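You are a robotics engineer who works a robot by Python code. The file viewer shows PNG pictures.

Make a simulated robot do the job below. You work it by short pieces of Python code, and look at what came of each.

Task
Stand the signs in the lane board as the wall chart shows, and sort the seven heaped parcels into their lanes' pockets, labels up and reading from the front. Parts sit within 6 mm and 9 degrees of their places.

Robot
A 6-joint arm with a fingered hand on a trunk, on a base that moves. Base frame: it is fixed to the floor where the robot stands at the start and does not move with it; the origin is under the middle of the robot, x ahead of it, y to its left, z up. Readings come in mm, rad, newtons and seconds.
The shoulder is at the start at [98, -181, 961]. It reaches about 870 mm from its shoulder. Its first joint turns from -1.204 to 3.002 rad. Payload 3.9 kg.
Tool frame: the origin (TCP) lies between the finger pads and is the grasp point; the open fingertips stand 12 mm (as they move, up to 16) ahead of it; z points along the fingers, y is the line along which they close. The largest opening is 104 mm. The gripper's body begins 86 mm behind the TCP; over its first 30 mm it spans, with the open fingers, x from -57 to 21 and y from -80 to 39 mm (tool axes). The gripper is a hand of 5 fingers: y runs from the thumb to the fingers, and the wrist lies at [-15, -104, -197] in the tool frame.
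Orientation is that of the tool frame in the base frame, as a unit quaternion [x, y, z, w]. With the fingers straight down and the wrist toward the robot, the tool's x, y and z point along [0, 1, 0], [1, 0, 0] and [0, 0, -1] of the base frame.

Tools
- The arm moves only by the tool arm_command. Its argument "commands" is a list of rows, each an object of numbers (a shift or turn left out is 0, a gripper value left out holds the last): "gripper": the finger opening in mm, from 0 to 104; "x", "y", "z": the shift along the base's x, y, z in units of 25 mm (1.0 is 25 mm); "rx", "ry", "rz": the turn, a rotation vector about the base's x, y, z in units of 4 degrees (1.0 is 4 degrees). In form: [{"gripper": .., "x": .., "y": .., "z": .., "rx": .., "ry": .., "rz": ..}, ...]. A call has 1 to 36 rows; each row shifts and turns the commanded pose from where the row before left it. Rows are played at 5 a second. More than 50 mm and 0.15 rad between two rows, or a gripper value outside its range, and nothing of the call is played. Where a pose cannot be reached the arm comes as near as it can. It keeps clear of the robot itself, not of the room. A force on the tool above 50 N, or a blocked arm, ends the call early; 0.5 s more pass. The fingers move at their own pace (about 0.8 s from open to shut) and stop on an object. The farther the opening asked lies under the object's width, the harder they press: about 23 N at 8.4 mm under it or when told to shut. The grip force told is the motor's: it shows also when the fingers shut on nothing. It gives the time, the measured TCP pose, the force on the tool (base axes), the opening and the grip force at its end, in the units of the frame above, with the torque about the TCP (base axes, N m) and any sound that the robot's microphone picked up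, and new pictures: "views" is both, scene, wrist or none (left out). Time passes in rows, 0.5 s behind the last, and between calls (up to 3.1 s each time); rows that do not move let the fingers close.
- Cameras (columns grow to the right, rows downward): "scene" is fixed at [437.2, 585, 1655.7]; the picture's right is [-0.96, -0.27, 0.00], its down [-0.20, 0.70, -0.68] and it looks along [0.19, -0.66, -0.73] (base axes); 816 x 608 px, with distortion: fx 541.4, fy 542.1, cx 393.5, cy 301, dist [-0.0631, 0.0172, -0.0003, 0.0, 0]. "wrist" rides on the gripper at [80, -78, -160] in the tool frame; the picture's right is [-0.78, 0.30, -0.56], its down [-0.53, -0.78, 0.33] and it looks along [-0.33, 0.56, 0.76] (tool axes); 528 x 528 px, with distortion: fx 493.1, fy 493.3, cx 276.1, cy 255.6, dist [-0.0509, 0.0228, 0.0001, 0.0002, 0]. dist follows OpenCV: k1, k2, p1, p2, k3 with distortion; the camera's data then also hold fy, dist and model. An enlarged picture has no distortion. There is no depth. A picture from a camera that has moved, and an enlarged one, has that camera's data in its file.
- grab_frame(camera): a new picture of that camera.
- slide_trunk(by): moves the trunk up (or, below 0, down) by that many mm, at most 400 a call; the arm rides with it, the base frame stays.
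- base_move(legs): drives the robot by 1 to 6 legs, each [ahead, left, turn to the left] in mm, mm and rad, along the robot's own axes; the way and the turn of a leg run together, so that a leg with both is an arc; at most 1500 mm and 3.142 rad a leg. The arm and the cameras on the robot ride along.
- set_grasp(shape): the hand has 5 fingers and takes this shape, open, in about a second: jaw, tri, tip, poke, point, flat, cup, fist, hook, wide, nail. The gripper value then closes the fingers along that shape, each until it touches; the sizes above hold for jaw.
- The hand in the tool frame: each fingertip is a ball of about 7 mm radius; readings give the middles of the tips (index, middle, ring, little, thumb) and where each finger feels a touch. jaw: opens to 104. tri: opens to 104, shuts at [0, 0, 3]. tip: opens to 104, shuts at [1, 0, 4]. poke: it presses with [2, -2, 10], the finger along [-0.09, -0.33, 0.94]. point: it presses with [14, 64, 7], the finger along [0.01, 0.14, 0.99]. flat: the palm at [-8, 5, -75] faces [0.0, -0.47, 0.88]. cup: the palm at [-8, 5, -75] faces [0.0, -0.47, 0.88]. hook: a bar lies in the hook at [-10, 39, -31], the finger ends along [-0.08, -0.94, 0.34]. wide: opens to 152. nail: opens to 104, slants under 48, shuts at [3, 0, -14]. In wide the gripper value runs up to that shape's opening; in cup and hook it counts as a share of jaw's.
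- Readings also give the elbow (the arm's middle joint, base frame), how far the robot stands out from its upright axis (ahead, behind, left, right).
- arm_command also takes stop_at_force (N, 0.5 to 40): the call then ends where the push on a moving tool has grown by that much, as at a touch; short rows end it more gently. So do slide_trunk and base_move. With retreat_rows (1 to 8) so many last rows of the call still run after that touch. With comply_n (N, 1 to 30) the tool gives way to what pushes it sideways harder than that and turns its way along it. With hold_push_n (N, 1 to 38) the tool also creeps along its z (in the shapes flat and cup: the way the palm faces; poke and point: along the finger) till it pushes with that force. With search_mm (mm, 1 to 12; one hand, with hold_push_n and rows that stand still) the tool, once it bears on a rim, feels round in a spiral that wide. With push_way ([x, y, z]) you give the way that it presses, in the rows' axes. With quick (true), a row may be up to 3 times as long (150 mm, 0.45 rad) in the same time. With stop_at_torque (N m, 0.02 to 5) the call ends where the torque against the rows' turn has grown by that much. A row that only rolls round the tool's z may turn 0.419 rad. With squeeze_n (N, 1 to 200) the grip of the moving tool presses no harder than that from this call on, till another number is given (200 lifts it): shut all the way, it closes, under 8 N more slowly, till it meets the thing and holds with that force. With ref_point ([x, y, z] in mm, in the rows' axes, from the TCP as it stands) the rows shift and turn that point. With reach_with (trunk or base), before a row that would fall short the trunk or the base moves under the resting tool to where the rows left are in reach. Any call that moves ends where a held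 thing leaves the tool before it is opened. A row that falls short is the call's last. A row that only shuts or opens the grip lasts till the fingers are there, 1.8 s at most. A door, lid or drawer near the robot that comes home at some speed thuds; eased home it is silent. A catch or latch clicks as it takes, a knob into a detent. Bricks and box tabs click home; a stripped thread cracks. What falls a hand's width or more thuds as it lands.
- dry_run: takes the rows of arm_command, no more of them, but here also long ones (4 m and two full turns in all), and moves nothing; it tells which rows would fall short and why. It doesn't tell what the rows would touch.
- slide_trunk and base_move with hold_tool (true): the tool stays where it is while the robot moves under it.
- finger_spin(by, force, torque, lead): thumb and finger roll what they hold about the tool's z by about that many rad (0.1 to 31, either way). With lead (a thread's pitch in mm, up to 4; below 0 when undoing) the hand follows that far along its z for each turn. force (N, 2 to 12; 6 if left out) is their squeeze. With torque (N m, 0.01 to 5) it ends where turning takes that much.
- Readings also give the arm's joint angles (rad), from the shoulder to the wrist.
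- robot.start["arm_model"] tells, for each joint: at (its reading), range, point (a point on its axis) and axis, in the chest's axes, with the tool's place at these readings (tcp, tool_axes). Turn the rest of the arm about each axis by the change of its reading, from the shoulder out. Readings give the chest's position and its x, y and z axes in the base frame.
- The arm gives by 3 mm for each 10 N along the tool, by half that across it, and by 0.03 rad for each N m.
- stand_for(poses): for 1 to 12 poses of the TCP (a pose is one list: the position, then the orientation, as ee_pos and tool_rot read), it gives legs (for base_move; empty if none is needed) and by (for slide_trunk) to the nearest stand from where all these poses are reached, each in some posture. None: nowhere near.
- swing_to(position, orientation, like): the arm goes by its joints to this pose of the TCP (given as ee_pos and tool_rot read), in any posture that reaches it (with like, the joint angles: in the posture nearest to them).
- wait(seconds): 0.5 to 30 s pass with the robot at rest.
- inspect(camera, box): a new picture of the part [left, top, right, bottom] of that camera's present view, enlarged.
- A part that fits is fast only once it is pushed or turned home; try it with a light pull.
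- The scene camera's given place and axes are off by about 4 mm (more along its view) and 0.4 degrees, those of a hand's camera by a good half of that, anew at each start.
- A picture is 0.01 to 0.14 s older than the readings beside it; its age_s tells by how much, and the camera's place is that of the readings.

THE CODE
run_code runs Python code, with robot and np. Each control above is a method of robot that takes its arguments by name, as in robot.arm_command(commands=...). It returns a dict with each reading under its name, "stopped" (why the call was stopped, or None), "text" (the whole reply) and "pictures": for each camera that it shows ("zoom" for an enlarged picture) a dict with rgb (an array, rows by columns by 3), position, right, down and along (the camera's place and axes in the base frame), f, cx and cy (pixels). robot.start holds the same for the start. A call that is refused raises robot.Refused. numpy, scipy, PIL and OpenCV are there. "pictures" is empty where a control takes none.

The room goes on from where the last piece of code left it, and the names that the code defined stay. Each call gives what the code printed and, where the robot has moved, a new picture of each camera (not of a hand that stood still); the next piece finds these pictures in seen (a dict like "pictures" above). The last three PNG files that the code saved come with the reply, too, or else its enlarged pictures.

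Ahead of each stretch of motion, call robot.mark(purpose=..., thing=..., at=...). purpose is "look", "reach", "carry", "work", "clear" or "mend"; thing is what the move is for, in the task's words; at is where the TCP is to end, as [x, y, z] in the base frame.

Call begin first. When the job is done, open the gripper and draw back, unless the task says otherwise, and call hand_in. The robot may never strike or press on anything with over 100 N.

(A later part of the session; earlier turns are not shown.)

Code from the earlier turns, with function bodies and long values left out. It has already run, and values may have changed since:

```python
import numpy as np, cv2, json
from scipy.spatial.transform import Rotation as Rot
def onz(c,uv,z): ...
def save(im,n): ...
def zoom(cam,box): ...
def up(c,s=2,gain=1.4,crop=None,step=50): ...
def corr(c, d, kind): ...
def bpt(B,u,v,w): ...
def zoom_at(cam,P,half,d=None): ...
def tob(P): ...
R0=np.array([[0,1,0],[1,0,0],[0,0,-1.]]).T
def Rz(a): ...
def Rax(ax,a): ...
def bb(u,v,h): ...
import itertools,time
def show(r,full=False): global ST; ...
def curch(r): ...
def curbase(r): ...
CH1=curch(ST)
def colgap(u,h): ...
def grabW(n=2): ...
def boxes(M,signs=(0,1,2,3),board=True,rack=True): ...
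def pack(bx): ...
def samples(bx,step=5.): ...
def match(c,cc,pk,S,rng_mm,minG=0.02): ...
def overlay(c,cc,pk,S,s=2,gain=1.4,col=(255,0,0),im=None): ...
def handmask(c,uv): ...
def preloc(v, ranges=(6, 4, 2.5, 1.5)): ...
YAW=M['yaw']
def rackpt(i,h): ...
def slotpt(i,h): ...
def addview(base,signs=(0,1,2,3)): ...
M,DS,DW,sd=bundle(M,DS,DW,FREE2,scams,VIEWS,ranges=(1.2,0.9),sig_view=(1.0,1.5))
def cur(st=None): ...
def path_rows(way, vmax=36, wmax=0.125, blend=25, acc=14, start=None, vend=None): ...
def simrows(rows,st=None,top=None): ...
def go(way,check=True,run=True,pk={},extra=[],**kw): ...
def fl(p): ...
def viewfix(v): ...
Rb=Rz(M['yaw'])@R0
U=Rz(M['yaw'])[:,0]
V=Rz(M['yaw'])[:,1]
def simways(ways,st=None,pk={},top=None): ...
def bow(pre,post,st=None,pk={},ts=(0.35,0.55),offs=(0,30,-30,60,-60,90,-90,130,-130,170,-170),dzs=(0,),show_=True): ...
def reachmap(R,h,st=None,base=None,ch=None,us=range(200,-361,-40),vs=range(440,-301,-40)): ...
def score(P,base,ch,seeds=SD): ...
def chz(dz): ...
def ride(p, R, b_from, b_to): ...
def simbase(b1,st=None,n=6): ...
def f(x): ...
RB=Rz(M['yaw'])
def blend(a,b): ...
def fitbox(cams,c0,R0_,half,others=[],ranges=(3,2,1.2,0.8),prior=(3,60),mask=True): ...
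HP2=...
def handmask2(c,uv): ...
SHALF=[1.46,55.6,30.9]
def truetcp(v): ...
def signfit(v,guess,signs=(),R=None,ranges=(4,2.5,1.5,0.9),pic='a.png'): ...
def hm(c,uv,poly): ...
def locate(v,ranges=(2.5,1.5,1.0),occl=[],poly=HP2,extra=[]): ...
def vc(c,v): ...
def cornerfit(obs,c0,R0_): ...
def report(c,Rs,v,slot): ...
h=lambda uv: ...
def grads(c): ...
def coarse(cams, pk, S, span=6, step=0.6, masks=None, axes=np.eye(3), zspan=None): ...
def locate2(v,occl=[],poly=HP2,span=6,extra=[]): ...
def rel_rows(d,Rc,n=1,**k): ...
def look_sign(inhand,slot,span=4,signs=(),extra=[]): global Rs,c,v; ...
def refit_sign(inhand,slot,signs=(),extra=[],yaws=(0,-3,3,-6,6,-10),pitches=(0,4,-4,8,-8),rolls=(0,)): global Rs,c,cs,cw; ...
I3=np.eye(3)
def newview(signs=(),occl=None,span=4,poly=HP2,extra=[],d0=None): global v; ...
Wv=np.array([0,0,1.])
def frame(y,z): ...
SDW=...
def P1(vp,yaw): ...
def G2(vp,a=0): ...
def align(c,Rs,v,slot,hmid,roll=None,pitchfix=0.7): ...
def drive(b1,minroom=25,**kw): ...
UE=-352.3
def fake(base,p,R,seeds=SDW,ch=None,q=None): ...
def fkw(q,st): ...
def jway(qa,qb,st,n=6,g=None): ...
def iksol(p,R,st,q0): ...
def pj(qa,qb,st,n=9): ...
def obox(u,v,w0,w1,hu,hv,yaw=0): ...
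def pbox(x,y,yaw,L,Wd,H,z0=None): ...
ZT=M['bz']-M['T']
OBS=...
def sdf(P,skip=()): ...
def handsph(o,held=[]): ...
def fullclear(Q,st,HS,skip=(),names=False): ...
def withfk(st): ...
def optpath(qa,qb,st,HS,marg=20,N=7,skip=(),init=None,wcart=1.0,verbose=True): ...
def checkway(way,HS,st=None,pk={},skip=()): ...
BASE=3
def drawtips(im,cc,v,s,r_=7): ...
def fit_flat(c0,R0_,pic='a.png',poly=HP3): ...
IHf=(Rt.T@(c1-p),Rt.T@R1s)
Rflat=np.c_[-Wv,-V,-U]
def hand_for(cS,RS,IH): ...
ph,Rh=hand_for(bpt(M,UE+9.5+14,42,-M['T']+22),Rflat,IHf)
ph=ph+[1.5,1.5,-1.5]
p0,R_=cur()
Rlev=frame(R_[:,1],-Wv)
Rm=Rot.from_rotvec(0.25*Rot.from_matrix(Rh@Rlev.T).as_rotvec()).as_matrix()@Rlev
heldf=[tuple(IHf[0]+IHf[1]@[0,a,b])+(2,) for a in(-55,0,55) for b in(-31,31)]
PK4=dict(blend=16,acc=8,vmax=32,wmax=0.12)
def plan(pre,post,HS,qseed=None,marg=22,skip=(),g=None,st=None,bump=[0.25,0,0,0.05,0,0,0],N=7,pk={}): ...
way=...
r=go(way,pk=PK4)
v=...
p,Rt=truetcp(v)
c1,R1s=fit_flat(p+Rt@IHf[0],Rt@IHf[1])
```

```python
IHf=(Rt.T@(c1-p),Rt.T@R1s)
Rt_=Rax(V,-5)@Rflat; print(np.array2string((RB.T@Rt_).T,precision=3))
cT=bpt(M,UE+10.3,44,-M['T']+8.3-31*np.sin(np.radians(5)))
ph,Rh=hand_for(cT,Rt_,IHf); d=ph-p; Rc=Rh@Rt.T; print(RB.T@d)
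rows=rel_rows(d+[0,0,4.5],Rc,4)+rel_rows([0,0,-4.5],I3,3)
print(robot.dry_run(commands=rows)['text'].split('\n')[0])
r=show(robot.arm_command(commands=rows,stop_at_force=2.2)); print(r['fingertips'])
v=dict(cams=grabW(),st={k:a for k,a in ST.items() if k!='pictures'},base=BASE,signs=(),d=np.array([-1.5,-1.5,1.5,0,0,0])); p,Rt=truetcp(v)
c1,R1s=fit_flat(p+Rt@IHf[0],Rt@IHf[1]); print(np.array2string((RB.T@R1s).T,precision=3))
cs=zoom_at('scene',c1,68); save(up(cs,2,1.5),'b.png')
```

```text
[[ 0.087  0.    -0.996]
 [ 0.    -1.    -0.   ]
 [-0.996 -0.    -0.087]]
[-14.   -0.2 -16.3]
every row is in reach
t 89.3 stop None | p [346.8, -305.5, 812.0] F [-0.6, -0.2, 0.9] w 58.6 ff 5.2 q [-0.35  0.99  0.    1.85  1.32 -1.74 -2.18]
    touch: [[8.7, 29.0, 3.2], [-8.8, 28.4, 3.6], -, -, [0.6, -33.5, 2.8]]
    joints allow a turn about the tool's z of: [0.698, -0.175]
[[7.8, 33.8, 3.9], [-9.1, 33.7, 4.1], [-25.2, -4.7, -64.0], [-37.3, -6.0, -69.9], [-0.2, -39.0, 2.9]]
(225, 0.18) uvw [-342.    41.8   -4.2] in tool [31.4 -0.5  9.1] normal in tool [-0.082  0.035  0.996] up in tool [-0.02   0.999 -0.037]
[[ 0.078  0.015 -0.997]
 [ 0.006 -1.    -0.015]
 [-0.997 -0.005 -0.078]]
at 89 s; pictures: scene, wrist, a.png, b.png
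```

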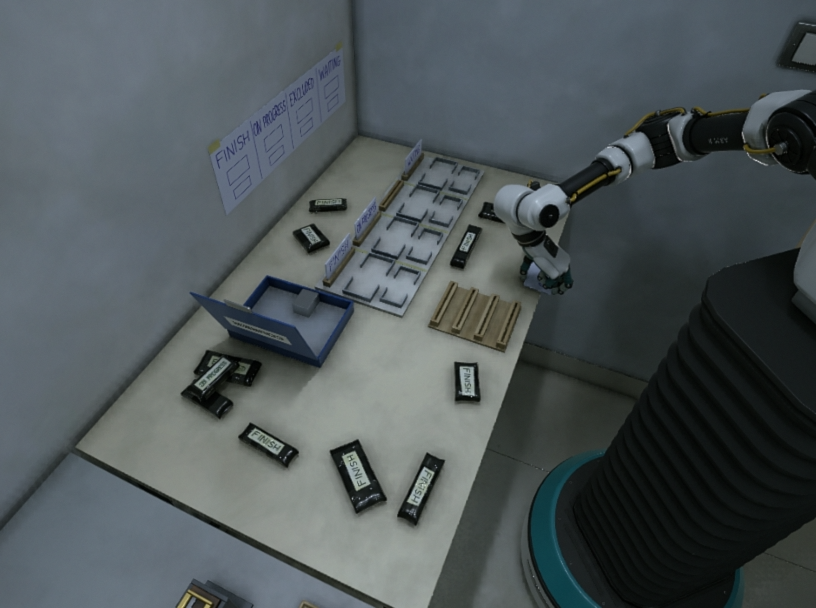

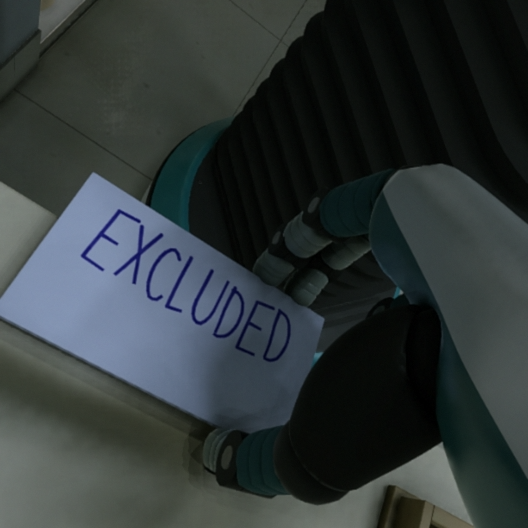

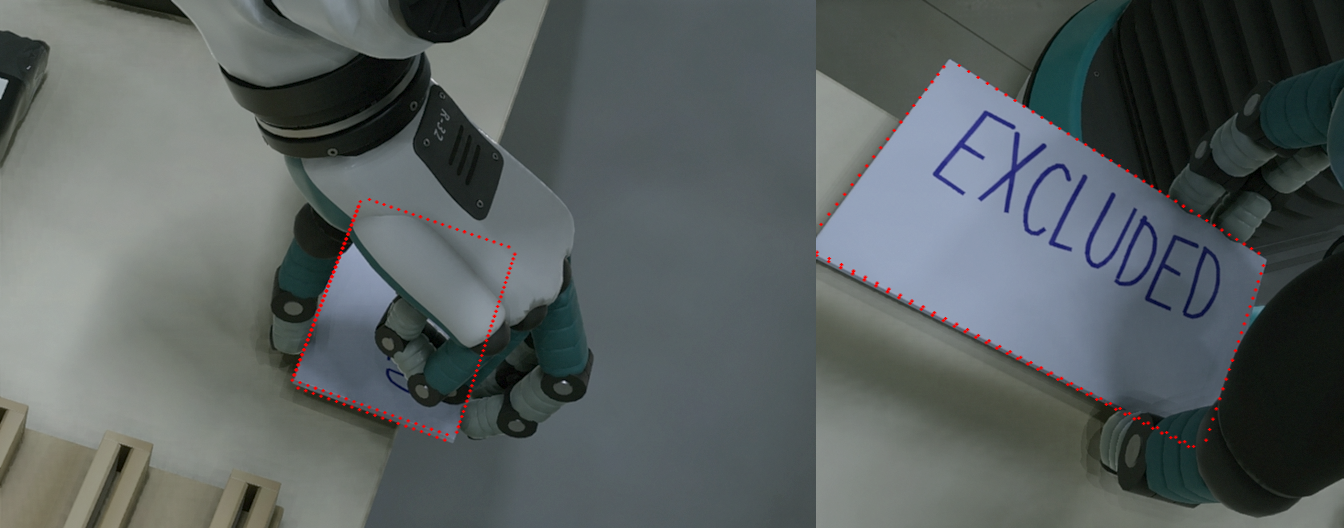

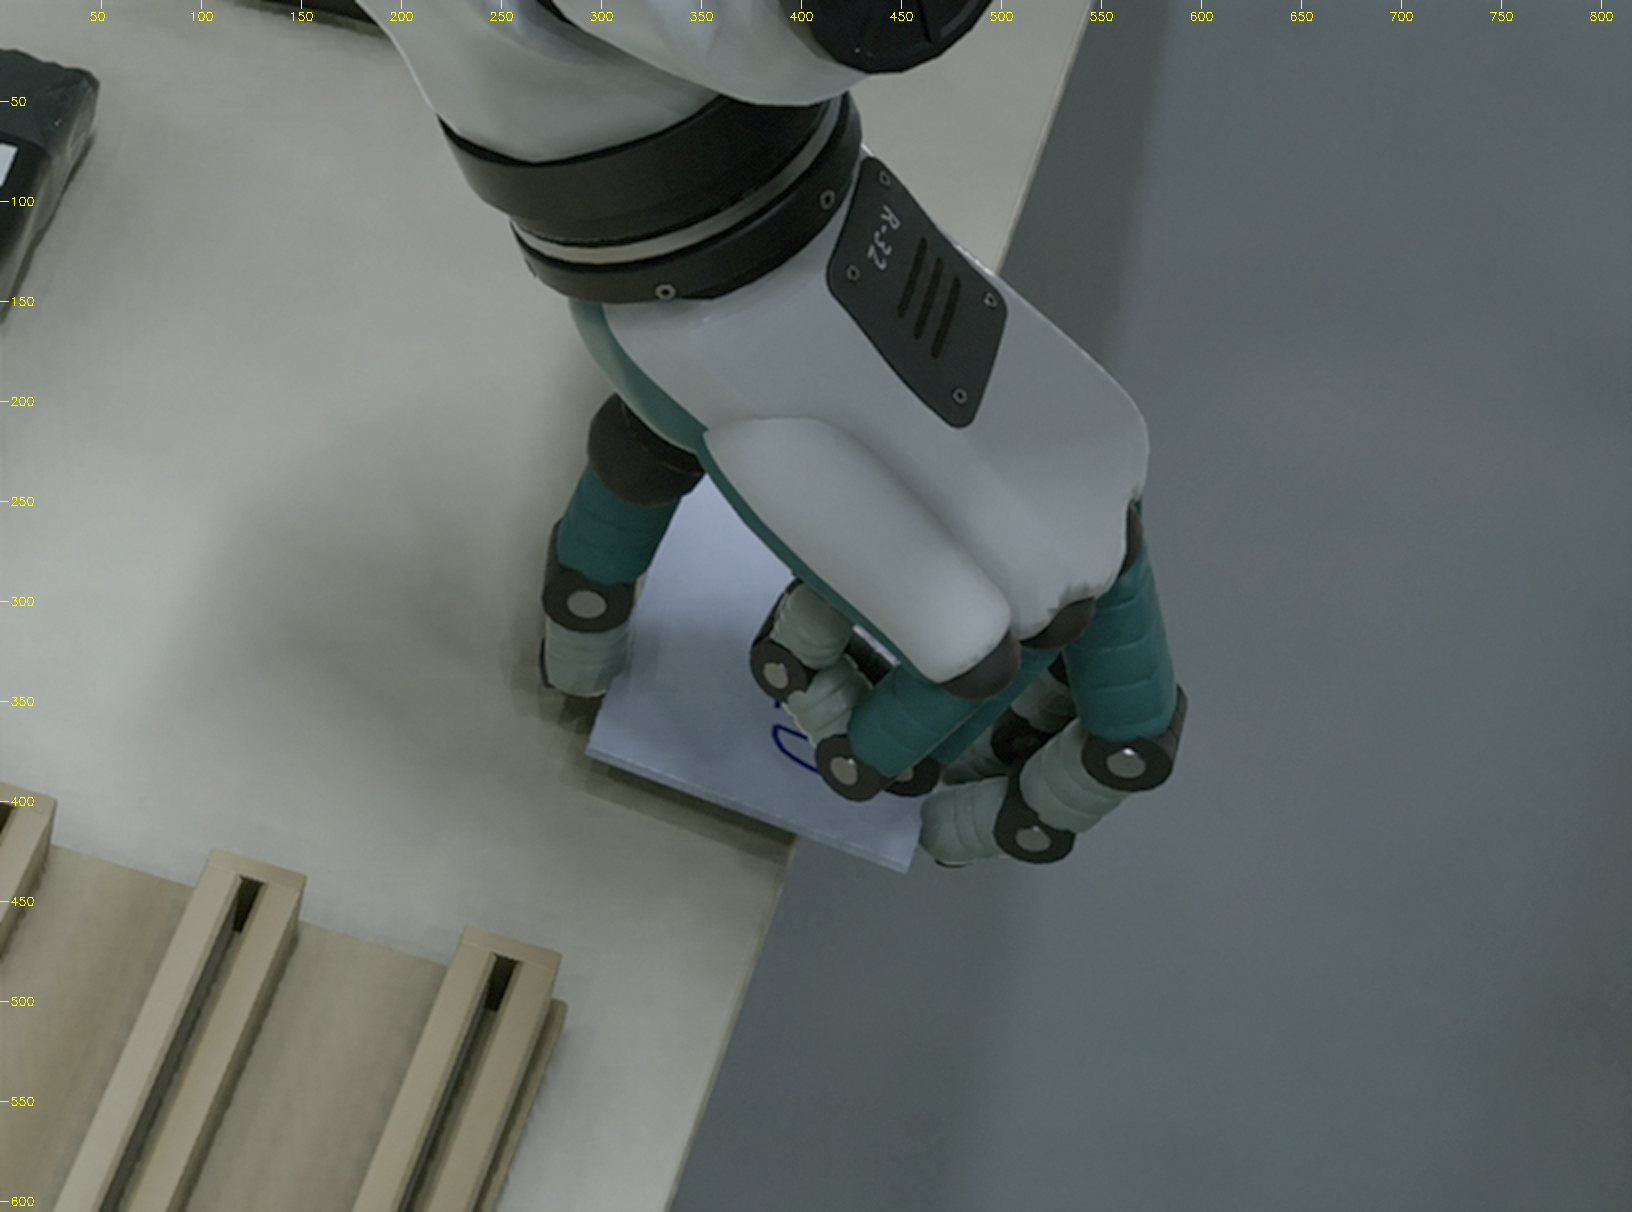

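```python
r=show(robot.arm_command(commands=rel_rows([0,0,-1.2],I3,1)+[dict(gripper=72)]))
v=dict(cams=grabW(),st={k:a for k,a in ST.items() if k!='pictures'},base=BASE,signs=(),d=np.array([-1.5,-1.5,0,0,0,0])); p,Rt=truetcp(v)
c1,R1s=fit_flat(bpt(M,tob(c1)[0],tob(c1)[1],-M['T']+1.5),Rflat); print(np.array2string((RB.T@R1s).T,precision=3))
cs=zoom_at('scene',c1,68); save(up(cs,2,1.5),'b.png')
```

```text
t 90.8 stop None | p [347.4, -302.8, 809.5] F [0.1, -0.5, -0.2] w 73.9 ff 0.1 q [-0.35  0.99  0.    1.85  1.31 -1.75 -2.18]
    joints allow a turn about the tool's z of: [0.698, -0.175]
(241, 0.17) uvw [-340.4   43.3   -9.2] in tool [32.6 -1.8 10.4] normal in tool [-0.086  0.12   0.989] up in tool [ 0.021  0.993 -0.119]
[[-0.011  0.018 -1.   ]
 [ 0.04  -0.999 -0.018]
 [-0.999 -0.041  0.01 ]]
at 91 s; pictures: scene, wrist, a.png, b.png
```

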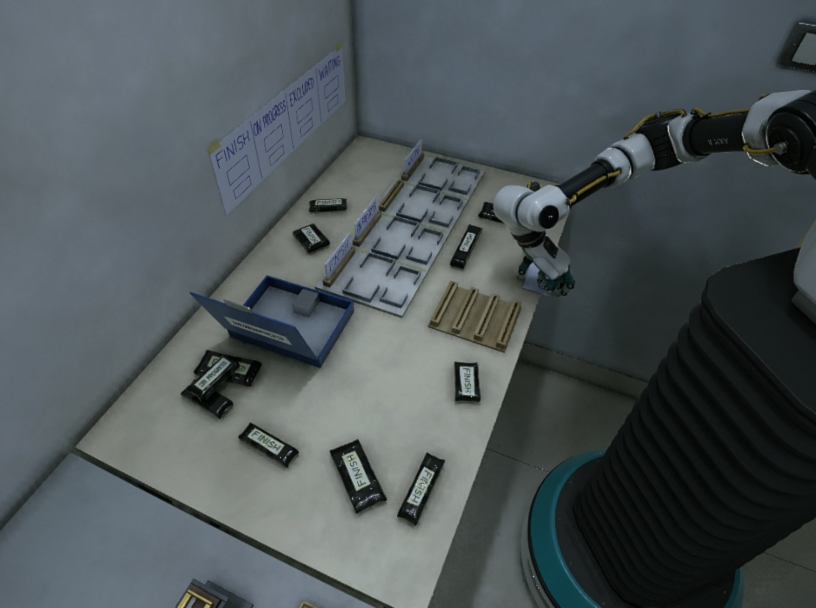

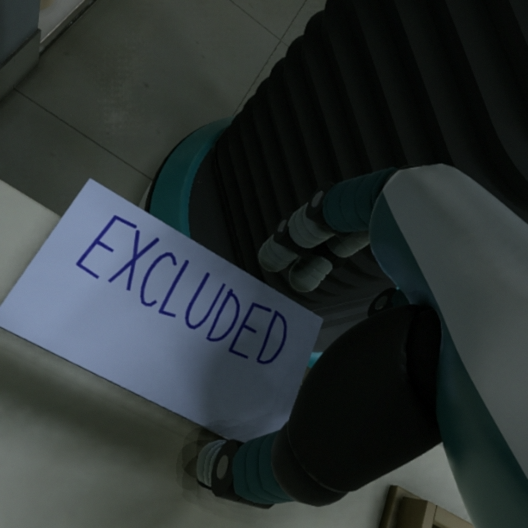

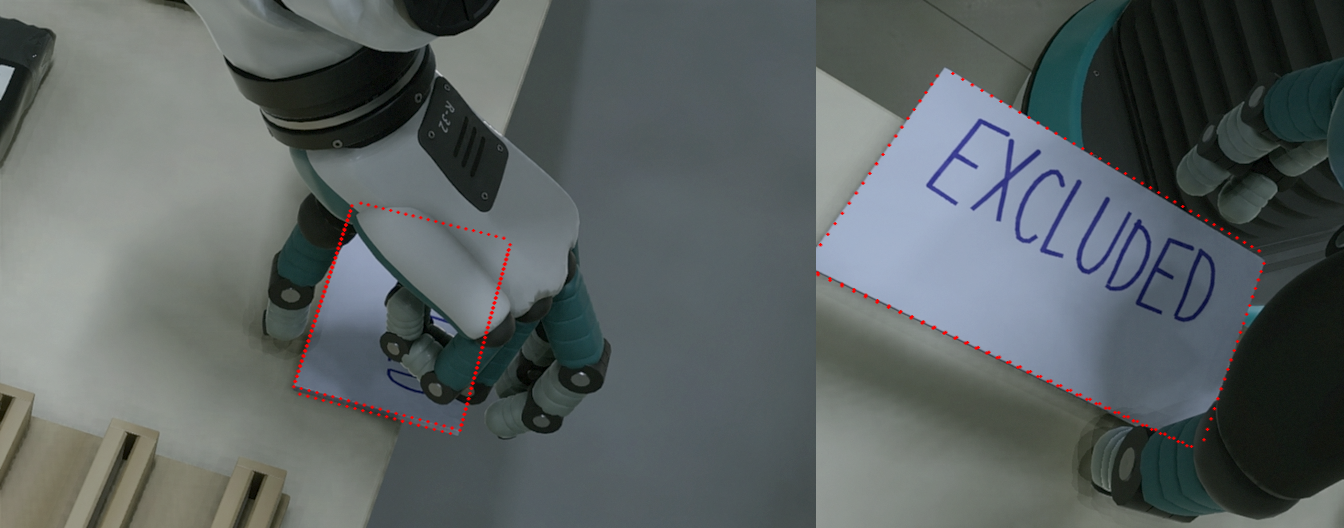

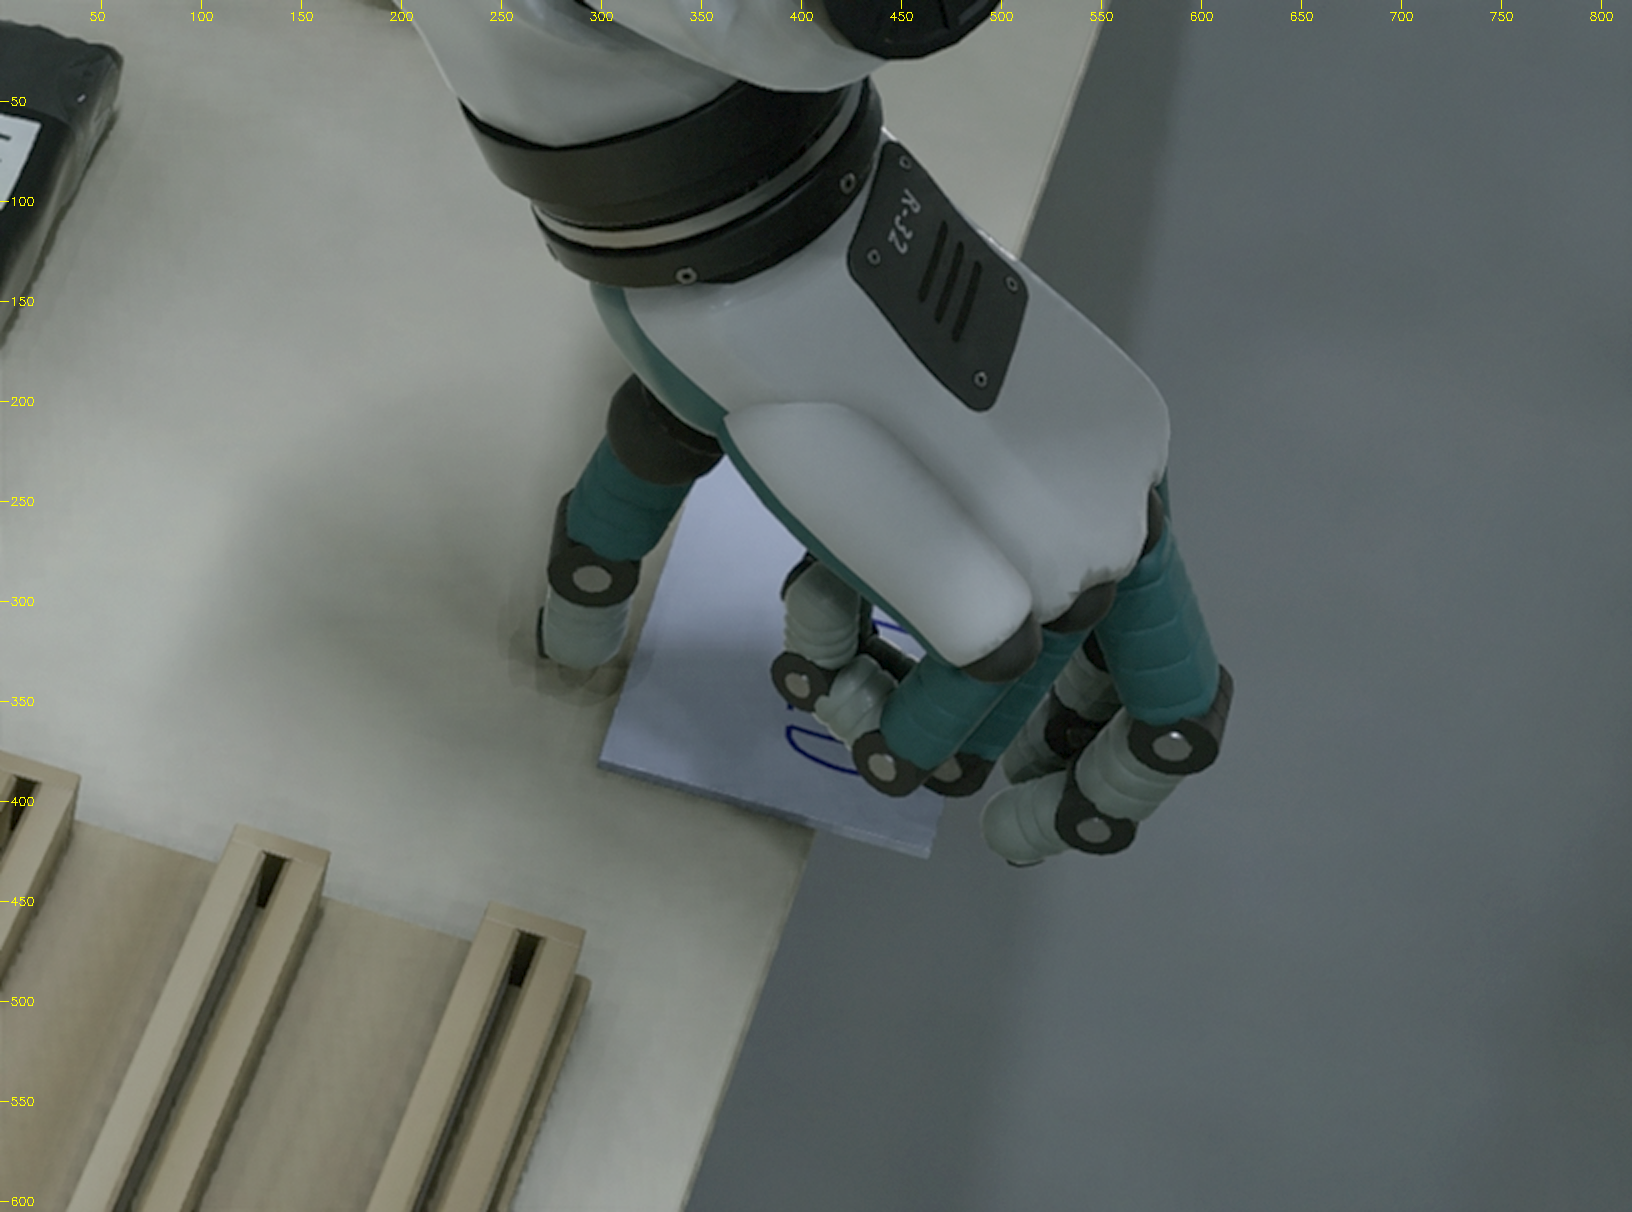

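```python
OBS['flat']=obox(-341,43,-8,-4.5,32,57)
R2=frame(-Wv,U); gpre=bpt(M,-398,43,-6.5)+[1.5,1.5,-0.5]
p0,R_=cur()
way=plan([(p0+[0,0,26],R_,74)],[(gpre-8*U,R2,26),(gpre,R2,26)],handsph(50),qseed=[-0.95,0.3,0,1.8,-1.2,-0.6,-1.2],marg=20,g=26,bump=[0,0,0,0,0,0,0],pk=PK4)
r=go(way,pk=PK4)
if r:
    print(r['fingertips'])
    v=dict(cams=grabW(),st={k:a for k,a in ST.items() if k!='pictures'},base=BASE,signs=(),d=np.array([-1.5,-1.5,0.5,0,0,0]))
    cs=zoom_at('scene',bpt(M,-365,43,-6),68); save(drawtips(up(cs,2,1.5),corr(cs,DS,0),v,2),'b.png')
```

```text
opt cost 4.0 min clear mid 20 self 64 len 145 [[-385.0, 75.0, 22.0], [-391.0, 70.0, 8.0], [-389.0, 55.0, 0.0], [-387.0, 28.0, -3.0], [-395.0, 26.0, -3.0]]
check: rows 21 ikerr 0.0 dq 0.22 margin 0.14 min clear -6 to flat (sphere 0, halfrow 1) self 66
sim: n 21 err 0.0 margin 0.15 self 66 room 56 dq 0.21 q [-0.99  0.35  0.    1.76 -1.26 -0.63 -1.03]
t 95.4 stop None | p [289.0, -329.7, 804.9] F [0.0, 0.6, -0.4] w 27.0 ff 0.1 q [-1.    0.36  0.    1.77 -1.26 -0.64 -1.03]
    joints allow a turn about the tool's z of: [0.175, -2.967]
[[9.1, 19.7, 3.9], [-8.5, 20.0, 4.7], [-24.8, -7.2, -56.6], [-36.3, -7.1, -62.4], [0.2, -19.5, 2.7]]
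at 95 s; pictures: scene, wrist, b.png
```

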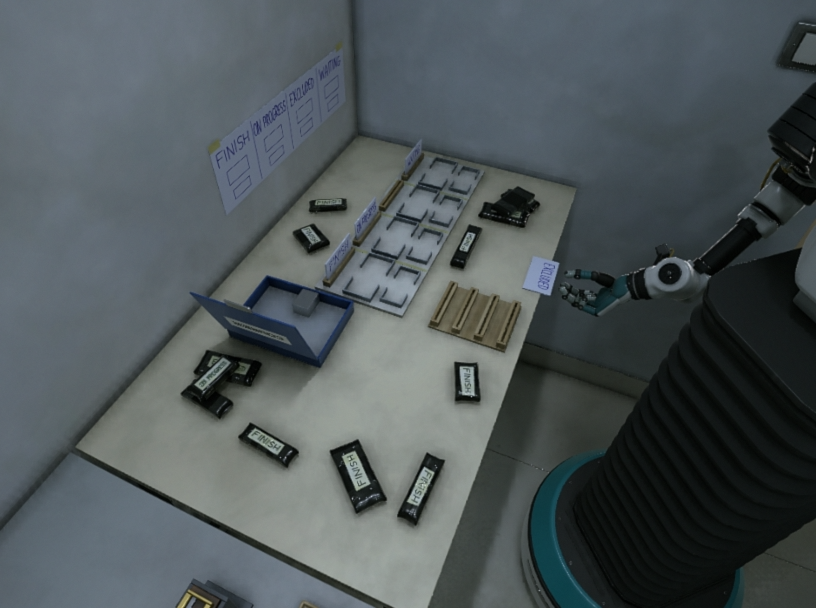

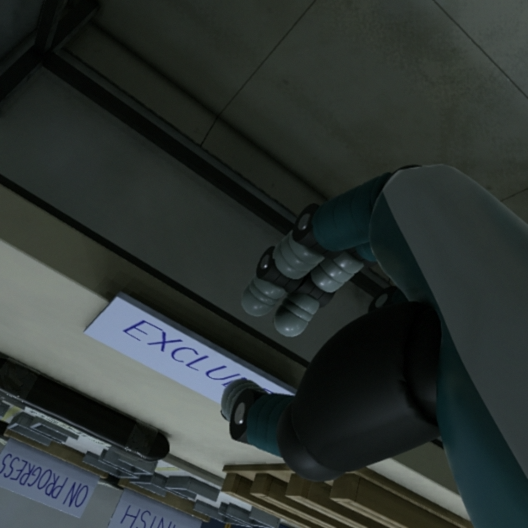

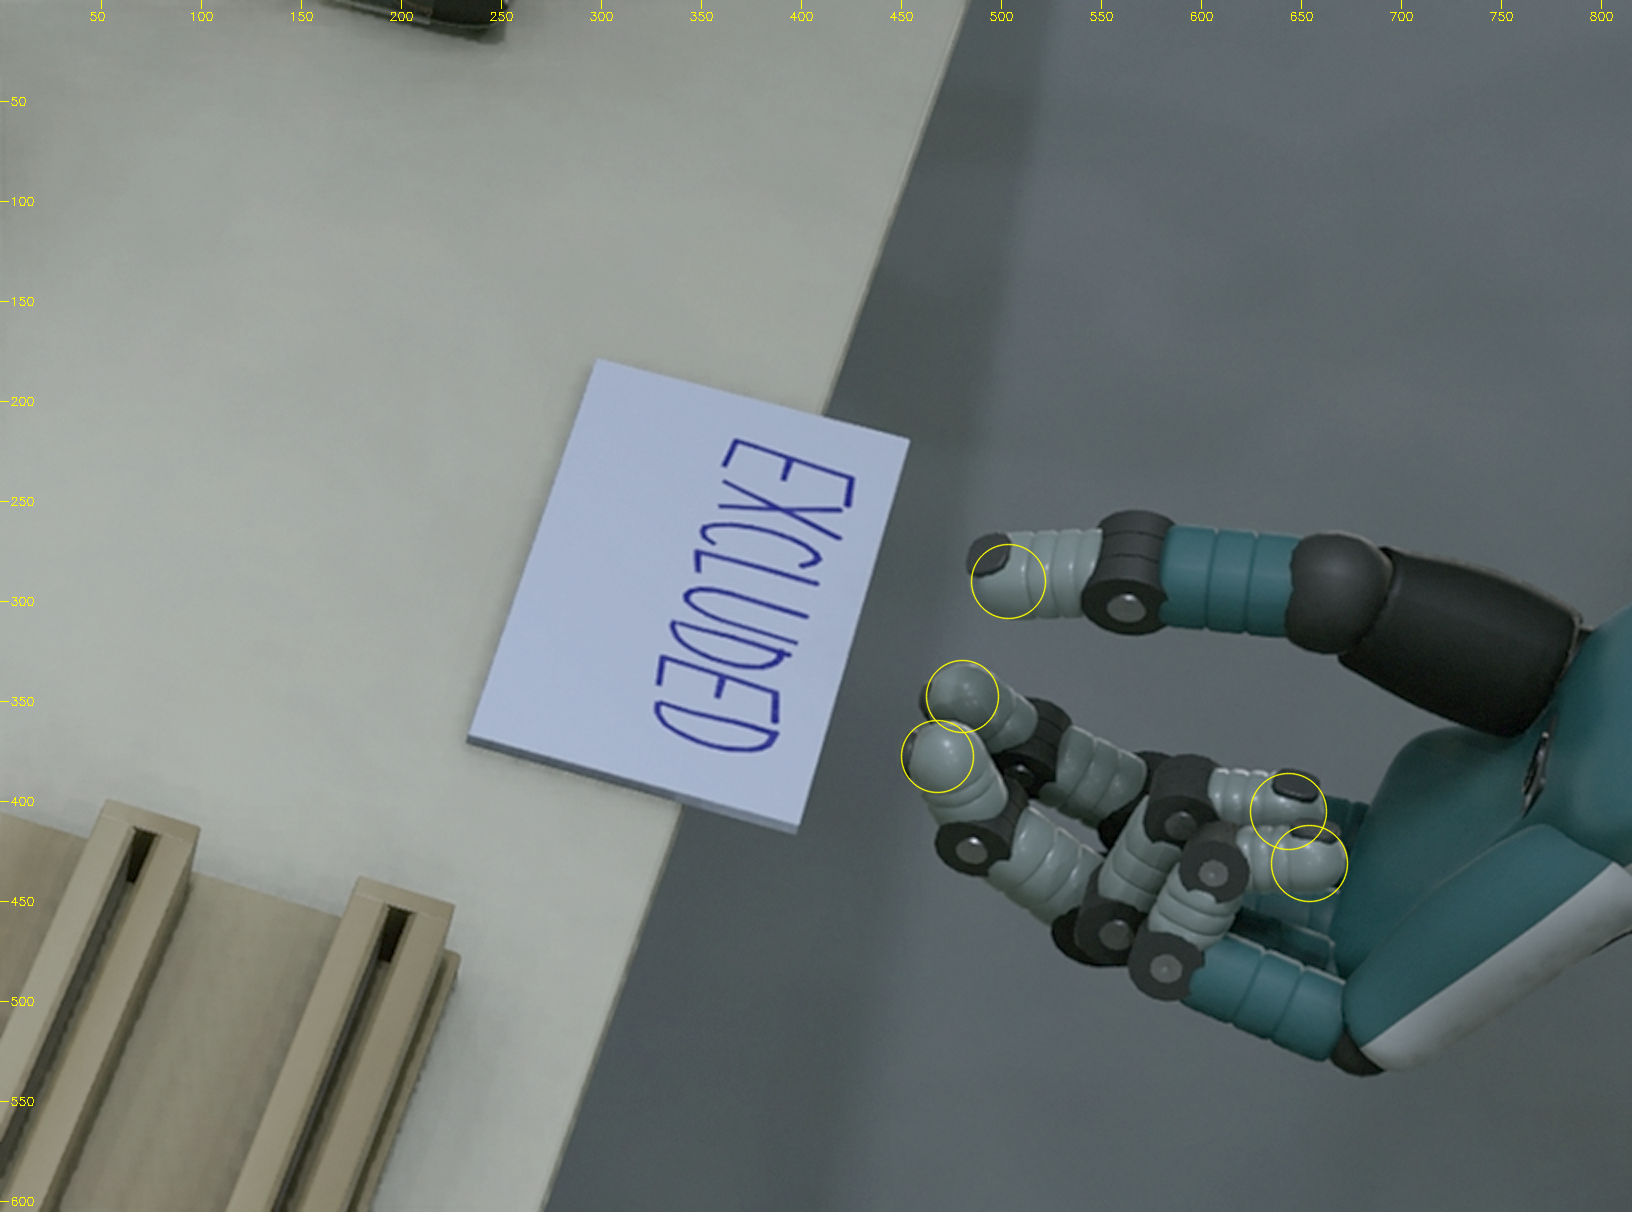

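```python
csc=corr(cs,DS,0); Pc=onz(csc,[h(a) for a in[(597,359),(910,439),(798,826),(468,735)]],ZT+3); print(tob(Pc))
cF=Pc.mean(0)-[0,0,1.5]; rd=(Pc[3]+Pc[2]-Pc[0]-Pc[1]); rd/=np.linalg.norm(rd); upv=np.cross(Wv,rd); RF=np.c_[-Wv,-rd,upv]
print('overhang',UE-tob(cF+31*upv)[0],'yaw',np.degrees(np.arctan2(-(rd@U),rd@V)), 'edge',tob(onz(csc,[h(a) for a in[(822,415),(683,805),(545,1205)]],ZT)))
tabb=(bpt(M,UE+150,50,-M['T']-12.5),np.array([150,150,12.5]),RB,'plate')
newview(span=6,poly=HP2,d0=np.array([-1.5,-1.5,0.5,0,0,0]),extra=[(cF,np.array(SHALF),RF,'sign')]); print(viewfix(v))
p,Rt=truetcp(v); print('tcp',tob(p),'top edge mid in tool',Rt.T@(cF+31*upv-p))
cw=zoom('wrist',[0,200,328,528]); bx=boxes(M,())+[(cF,np.array(SHALF),RF,'sign')]
b=overlay(cw,vc(cw,v),pack(bx),samples(bx,3.),2,gain=2); save(drawtips(b,vc(cw,v),v,2),'b.png'); save(drawtips(up(cs,1,1.5),csc,v,1),'a.png')
```

```text
[[-308.9   -9.3   -4.9]
 [-370.1  -11.6   -4.9]
 [-373.3   99.9   -4.9]
 [-312.   101.8   -4.9]]
overhang 19.768467308708466 yaw 1.6291343341811706 edge [[-352.8  -14.8   -7.9]
 [-352.7  100.2   -7.9]
 [-353.2  204.9   -7.9]]
coarse [1.2 1.8 1.2] 0.98 500 view [-0.3  0.6  2.  -2.8  1.  -1.5] 1694 0.18
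[ 0.3 -0.6 -2. ]
tcp [-397.    43.7   -4. ] top edge mid in tool [-0.9  2.4 25. ]
at 95 s; pictures: b.png, a.png
```

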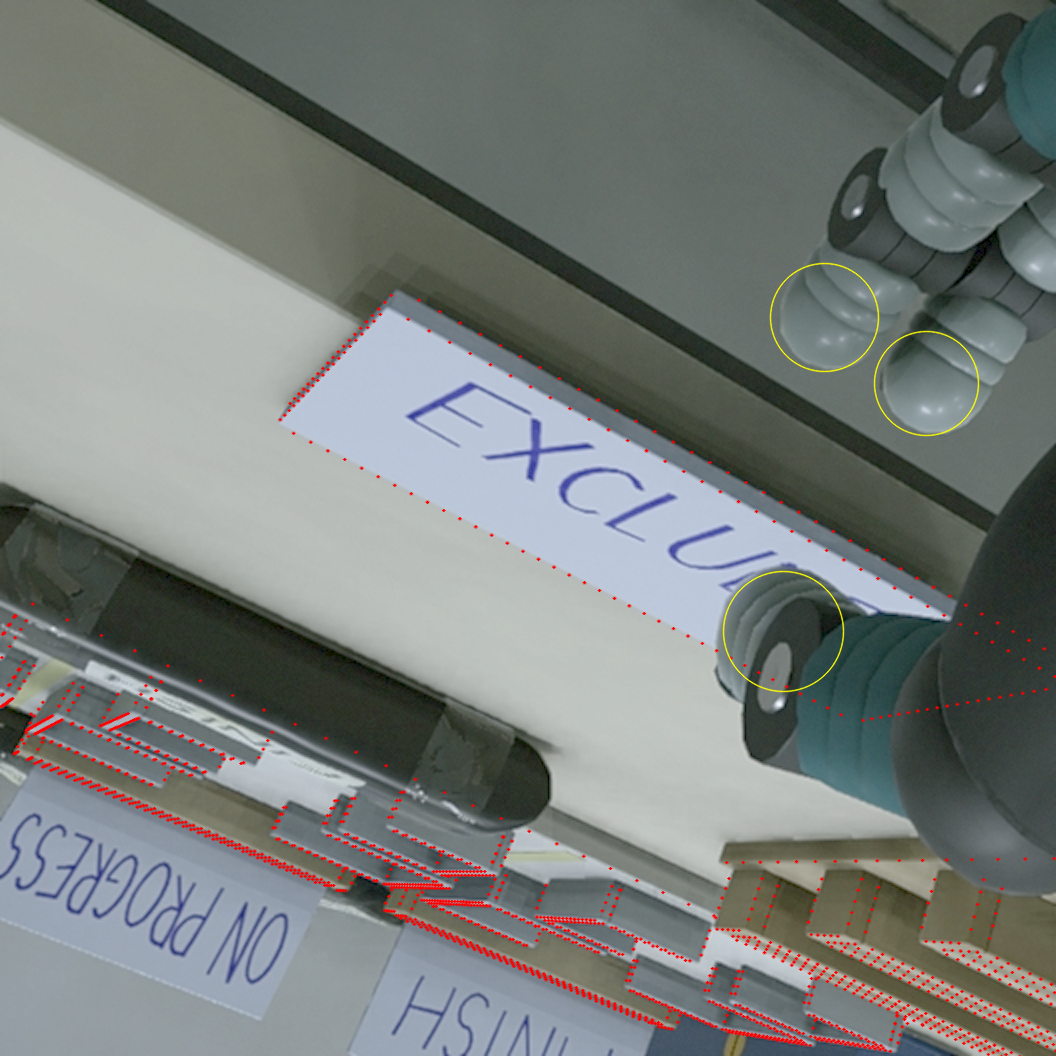

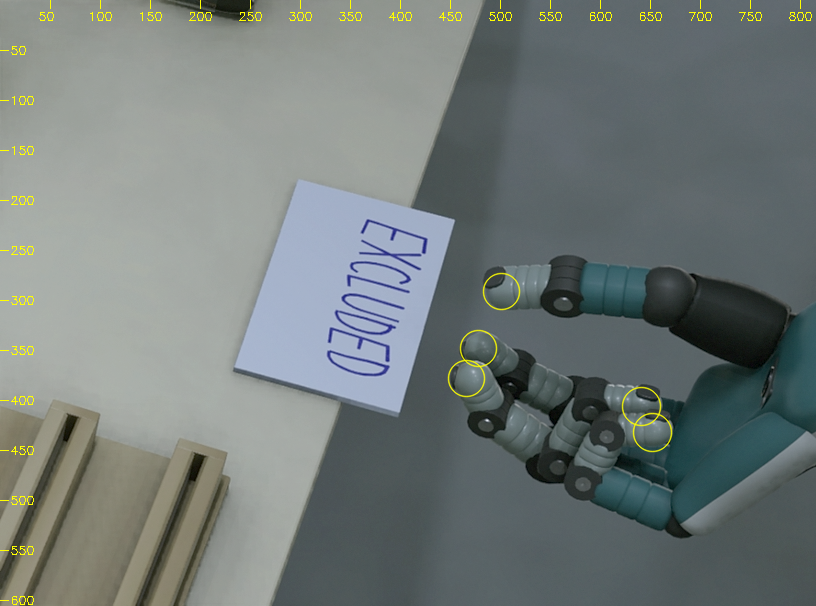

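```python
tg=bpt(M,-364.7,44.5,-7.3); d=tg-p
rows=rel_rows(d*0.3+[0,0,d[2]*0.4],I3,1,gripper=16)+rel_rows(np.array([d[0],d[1],0])*0.3+[0,0,d[2]*0.3],I3,1)+rel_rows(np.array([d[0],d[1],0])*0.25,I3,1)+rel_rows(np.array([d[0],d[1],0])*0.15,I3,1)
r=show(robot.arm_command(commands=rows)); print(r['fingertips'])
newview(span=3,poly=HP2,extra=[(cF,np.array(SHALF),RF,'sign')]); p,Rt=truetcp(v); print('tcp',tob(p),'top edge mid in tool',Rt.T@(cF+31*upv-p))
cs=zoom_at('scene',bpt(M,-365,43,-6),68); save(drawtips(up(cs,1,1.5),corr(cs,DS,0),v,1),'a.png')
```

```text
t 96.7 stop None | p [321.8, -332.8, 800.5] F [0.8, 0.0, 0.6] w 13.5 ff 0.0 q [-0.93  0.41  0.    1.74 -1.16 -0.63 -1.09]
    joints allow a turn about the tool's z of: [0.175, -2.967]
[[8.9, 14.4, 3.8], [-8.3, 14.8, 3.7], [-25.4, -6.3, -55.3], [-35.8, -8.1, -61.5], [-0.1, -16.4, 2.8]]
coarse [ 0.  -0.3 -0.3] 0.98 500 view [-0.6  0.5  1.9 -1.6  0.  -2.4] 1437 0.18
tcp [-364.5   45.2   -8.5] top edge mid in tool [ 0.9 -2.1 -7.6]
at 97 s; pictures: scene, wrist, a.png
```

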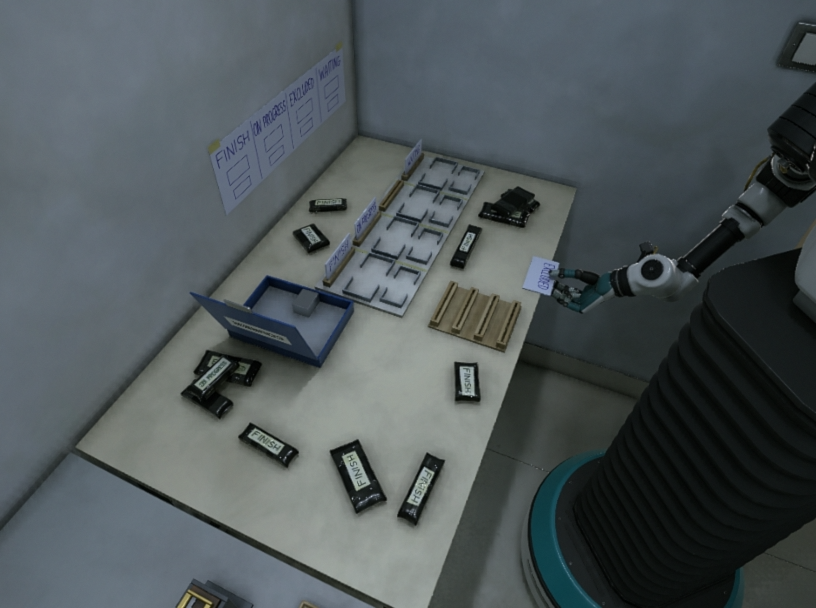

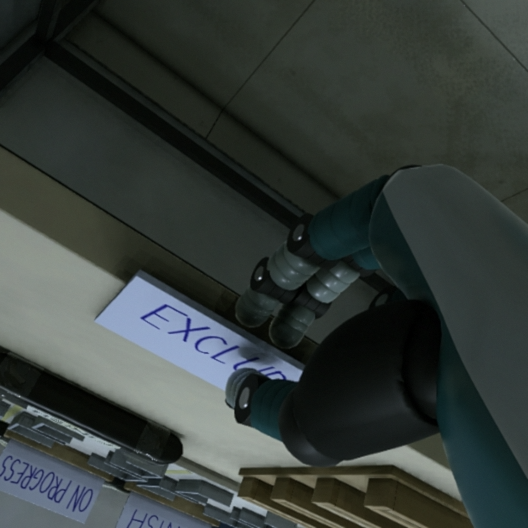

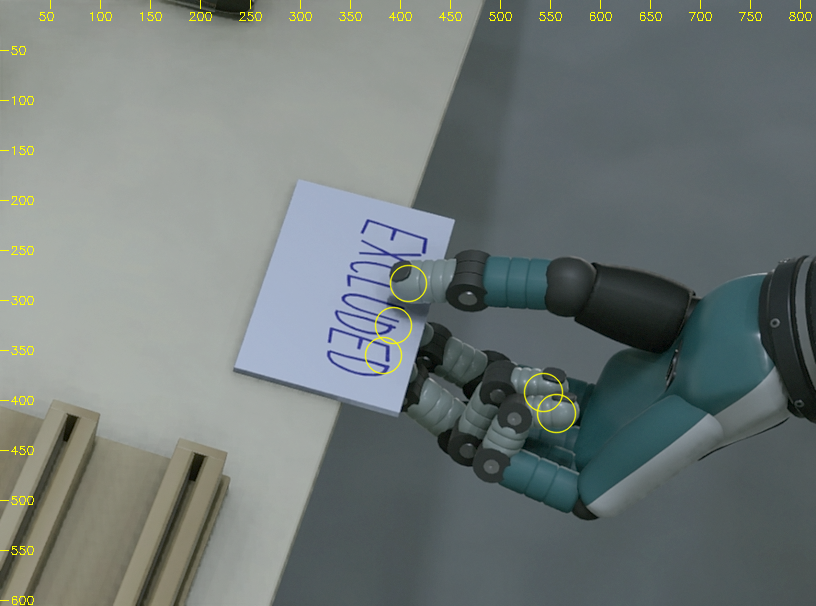

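```python
r=show(robot.arm_command(commands=rel_rows([0,0,1.2],I3,1)+[dict(gripper=0),dict(gripper=0)],squeeze_n=5.5)); print(r['fingertips'])
newview(span=3,poly=HP2,extra=[(cF,np.array(SHALF),RF,'sign')]); p,Rt=truetcp(v)
cs=zoom_at('scene',bpt(M,-365,43,-6),68); save(drawtips(up(cs,1,1.5),corr(cs,DS,0),v,1),'b.png')
```

```text
t 98.4 stop None | p [320.6, -333.6, 803.6] F [-0.3, 0.5, 1.6] w 0.0 ff 5.5 q [-0.94  0.41  0.    1.75 -1.15 -0.64 -1.09]
    mean force: [0.05, 0.13, 0.17]
    touch: [[9.0, 0.9, 5.2], [-8.6, 1.0, 3.6], -, -, [-0.5, -1.9, 4.3]]
    joints allow a turn about the tool's z of: [0.175, -2.967]
[[9.3, 4.7, 4.0], [-9.3, 6.3, 3.8], [-24.9, -7.4, -60.9], [-36.2, -7.3, -67.1], [0.4, -7.8, 3.0]]
coarse [-1.2 -0.6  0. ] 0.99 500 view [-0.9  0.   1.6 -1.3 -1.1  0. ] 1547 0.19
at 98 s; pictures: scene, wrist, b.png
```

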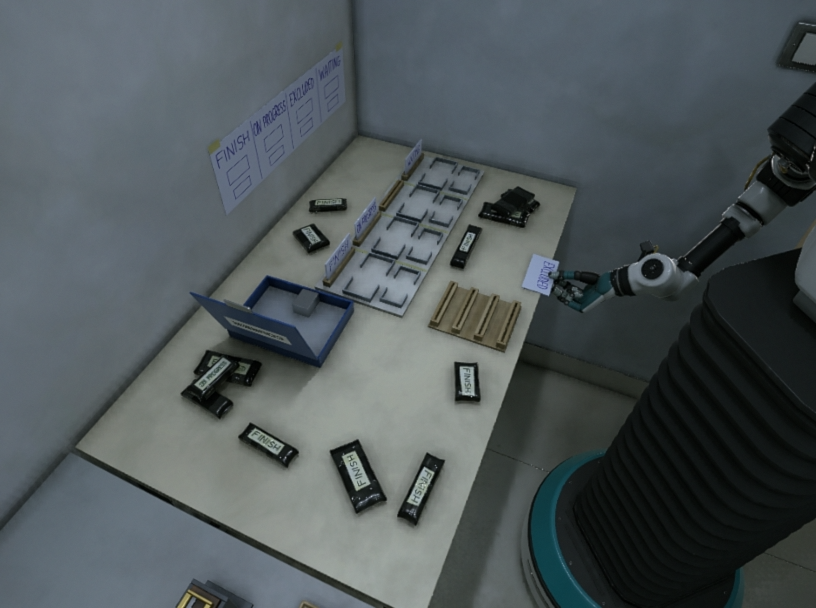

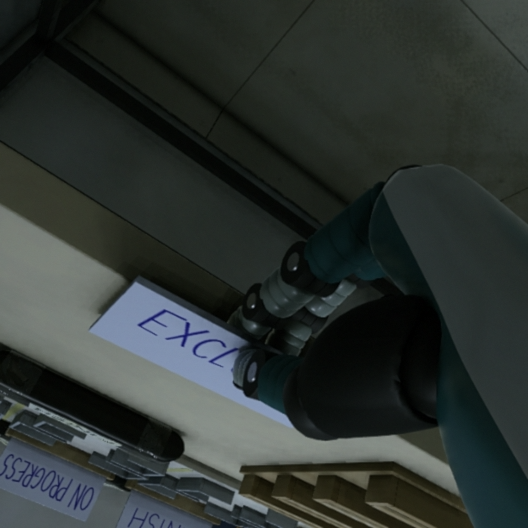

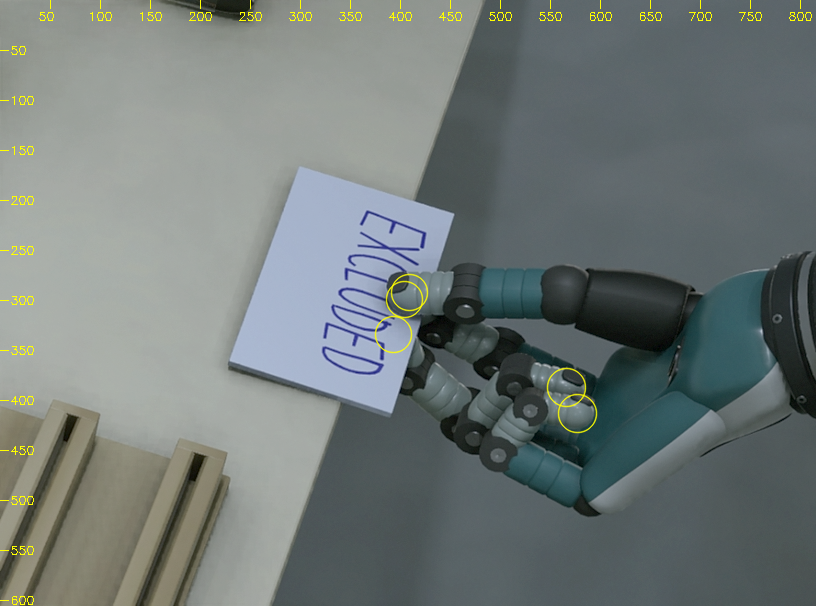

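```python
def Ry(a): return Rz(YAW+a)@R0
def pocket(i,k,h): return bpt(M,M['u'+k],(1.5-i)*M['pitch'],h)
groups={'slot2':[(slotpt(2,50),Rb),(slotpt(2,100),Rb)],
'top':[(bpt(M,-194,-131,25),Ry(-17)),(bpt(M,-194,-131,120),Ry(-17))],
'wai':[(bpt(M,-200,-120,5),Ry(-85)),(bpt(M,-200,-120,60),Ry(-85))],
'sm+':[(bpt(M,-222,-198,5),Ry(76)),(bpt(M,-222,-198,60),Ry(76))],
'sm-':[(bpt(M,-222,-198,5),Ry(-104)),(bpt(M,-222,-198,60),Ry(-104))],
'flip':[(bpt(M,-260,0,5),Ry(0)),(bpt(M,-260,0,110),Ry(0))]}
for i in range(4):
    for k in'LS': groups[f'{k}{i}']=[(pocket(i,k,14),Rb),(pocket(i,k,70),Rb)]
PP=[p_ for g_ in groups.values() for p_ in g_]; L=[]
for u,v_,h_ in itertools.product((-560,-590,-620,-650,-680),(40,80,120,160,200,250),(-20,-10,0,10,20)):
    if colgap(u,h_)<25: continue
    sc=score(PP,bb(u,v_,h_),CH1,SDW[[0,1,2,3,6]])[0].reshape(-1,2).min(1); L.append((np.minimum(sc,30).clip(-30).sum()+3*min(sc[0],40),(u,v_,h_),sc))
L.sort(key=lambda l:-l[0]); print(list(groups))
for l in L[:10]: print(l[1],l[2].round())
```

```text
['slot2', 'top', 'wai', 'sm+', 'sm-', 'flip', 'L0', 'S0', 'L1', 'S1', 'L2', 'S2', 'L3', 'S3']
(-650, 250, 20) [  48. -118.   23.  -26.   26.  -63.   15.  -49.   47.   47.   47.   47.   47.   47.]
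(-620, 250, 10) [ 46. -58.  30. -23.   9.  15. -17. -93.  24. -14.  47.  47.  47.  47.]
(-650, 200, 20) [  69. -101.   10.  -24.  -27.   13.   11.  -62.   46.   12.   47.   47.   47.   12.]
(-620, 250, 20) [  83. -156.   20.  -40.   38.  -60.  -11.  -73.   47.   47.   47.   47.   47.   -6.]
(-590, 250, 10) [  83.  -77.   26.  -23.    6.    3.  -48. -124.    6.  -23.   47.   47.   47.   47.]
(-590, 250, 0) [  39.   58.   -9.  -23.   20.   -8.  -39. -112.  -14.  -72.   47.   46.   47.   47.]
(-560, 250, 0) [  83.   53.   -6.  -23.   14.   -5.  -68. -143.  -39.  -91.   47.   47.   47.   47.]
(-560, 250, 10) [  83. -157.   23.  -24.    7.    1.  -78. -148.   -8.  -27.   47.   47.   47.   34.]
(-620, 200, 10) [ 65.  11.   8. -31. -25. -23. -16. -90.   3. -53.  47.  47.  47.  47.]
(-620, 200, 20) [  83. -101.    5.  -50.  -24.    0.  -18.  -92.   30.    3.   47.   47.   47.  -16.]
at 98 s; pictures: none, as the robot has not moved
```

```python
del OBS['flat']
base4=bb(-588,235,4)
pa,Ra=ride(slotpt(2,105)-115*U,Rb,base4,curbase(ST)); print(tob(pa))
held=[(x,0,z,3) for x in(-55,0,55) for z in(-8,54)]
p0,R_=cur(); PK5=dict(blend=14,acc=8,vmax=34,wmax=0.135)
way=plan([(p0+[0,0,22],R_),(p0+[0,0,50]+8*U+10*V,R_)],[(pa,Ra)],handsph(3,held),qseed=[0.1,0.6,0,1.6,0.4,-1.2,0.3],marg=28,bump=[0.4,0,0,0.1,0,0,0],pk=PK5)
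checkway(way,handsph(3,held),pk=PK5,skip=('table',)); go(way,pk=PK5,run=False)
```

```text
[-155.8  373.1  105. ]
opt cost 3.5 min clear mid 28 self 59 len 429 [[-297.0, 96.0, 78.0], [-223.0, 153.0, 99.0], [-167.0, 219.0, 118.0], [-143.0, 279.0, 118.0], [-145.0, 337.0, 110.0]]
check: rows 26 ikerr 0.0 dq 0.09 margin 0.15 min clear -2 to table (sphere 24, halfrow 0) self 59
check: rows 26 ikerr 0.0 dq 0.09 margin 0.15 min clear 28 to rack (sphere 24, halfrow 38) self 59
sim: n 26 err 0.0 margin 0.15 self 60 room 56 dq 0.09 q [ 0.34  0.33  0.    1.66  0.28 -1.34  0.09]
NOT RUN: every row is in reach
at 98 s; pictures: scene, wrist
```

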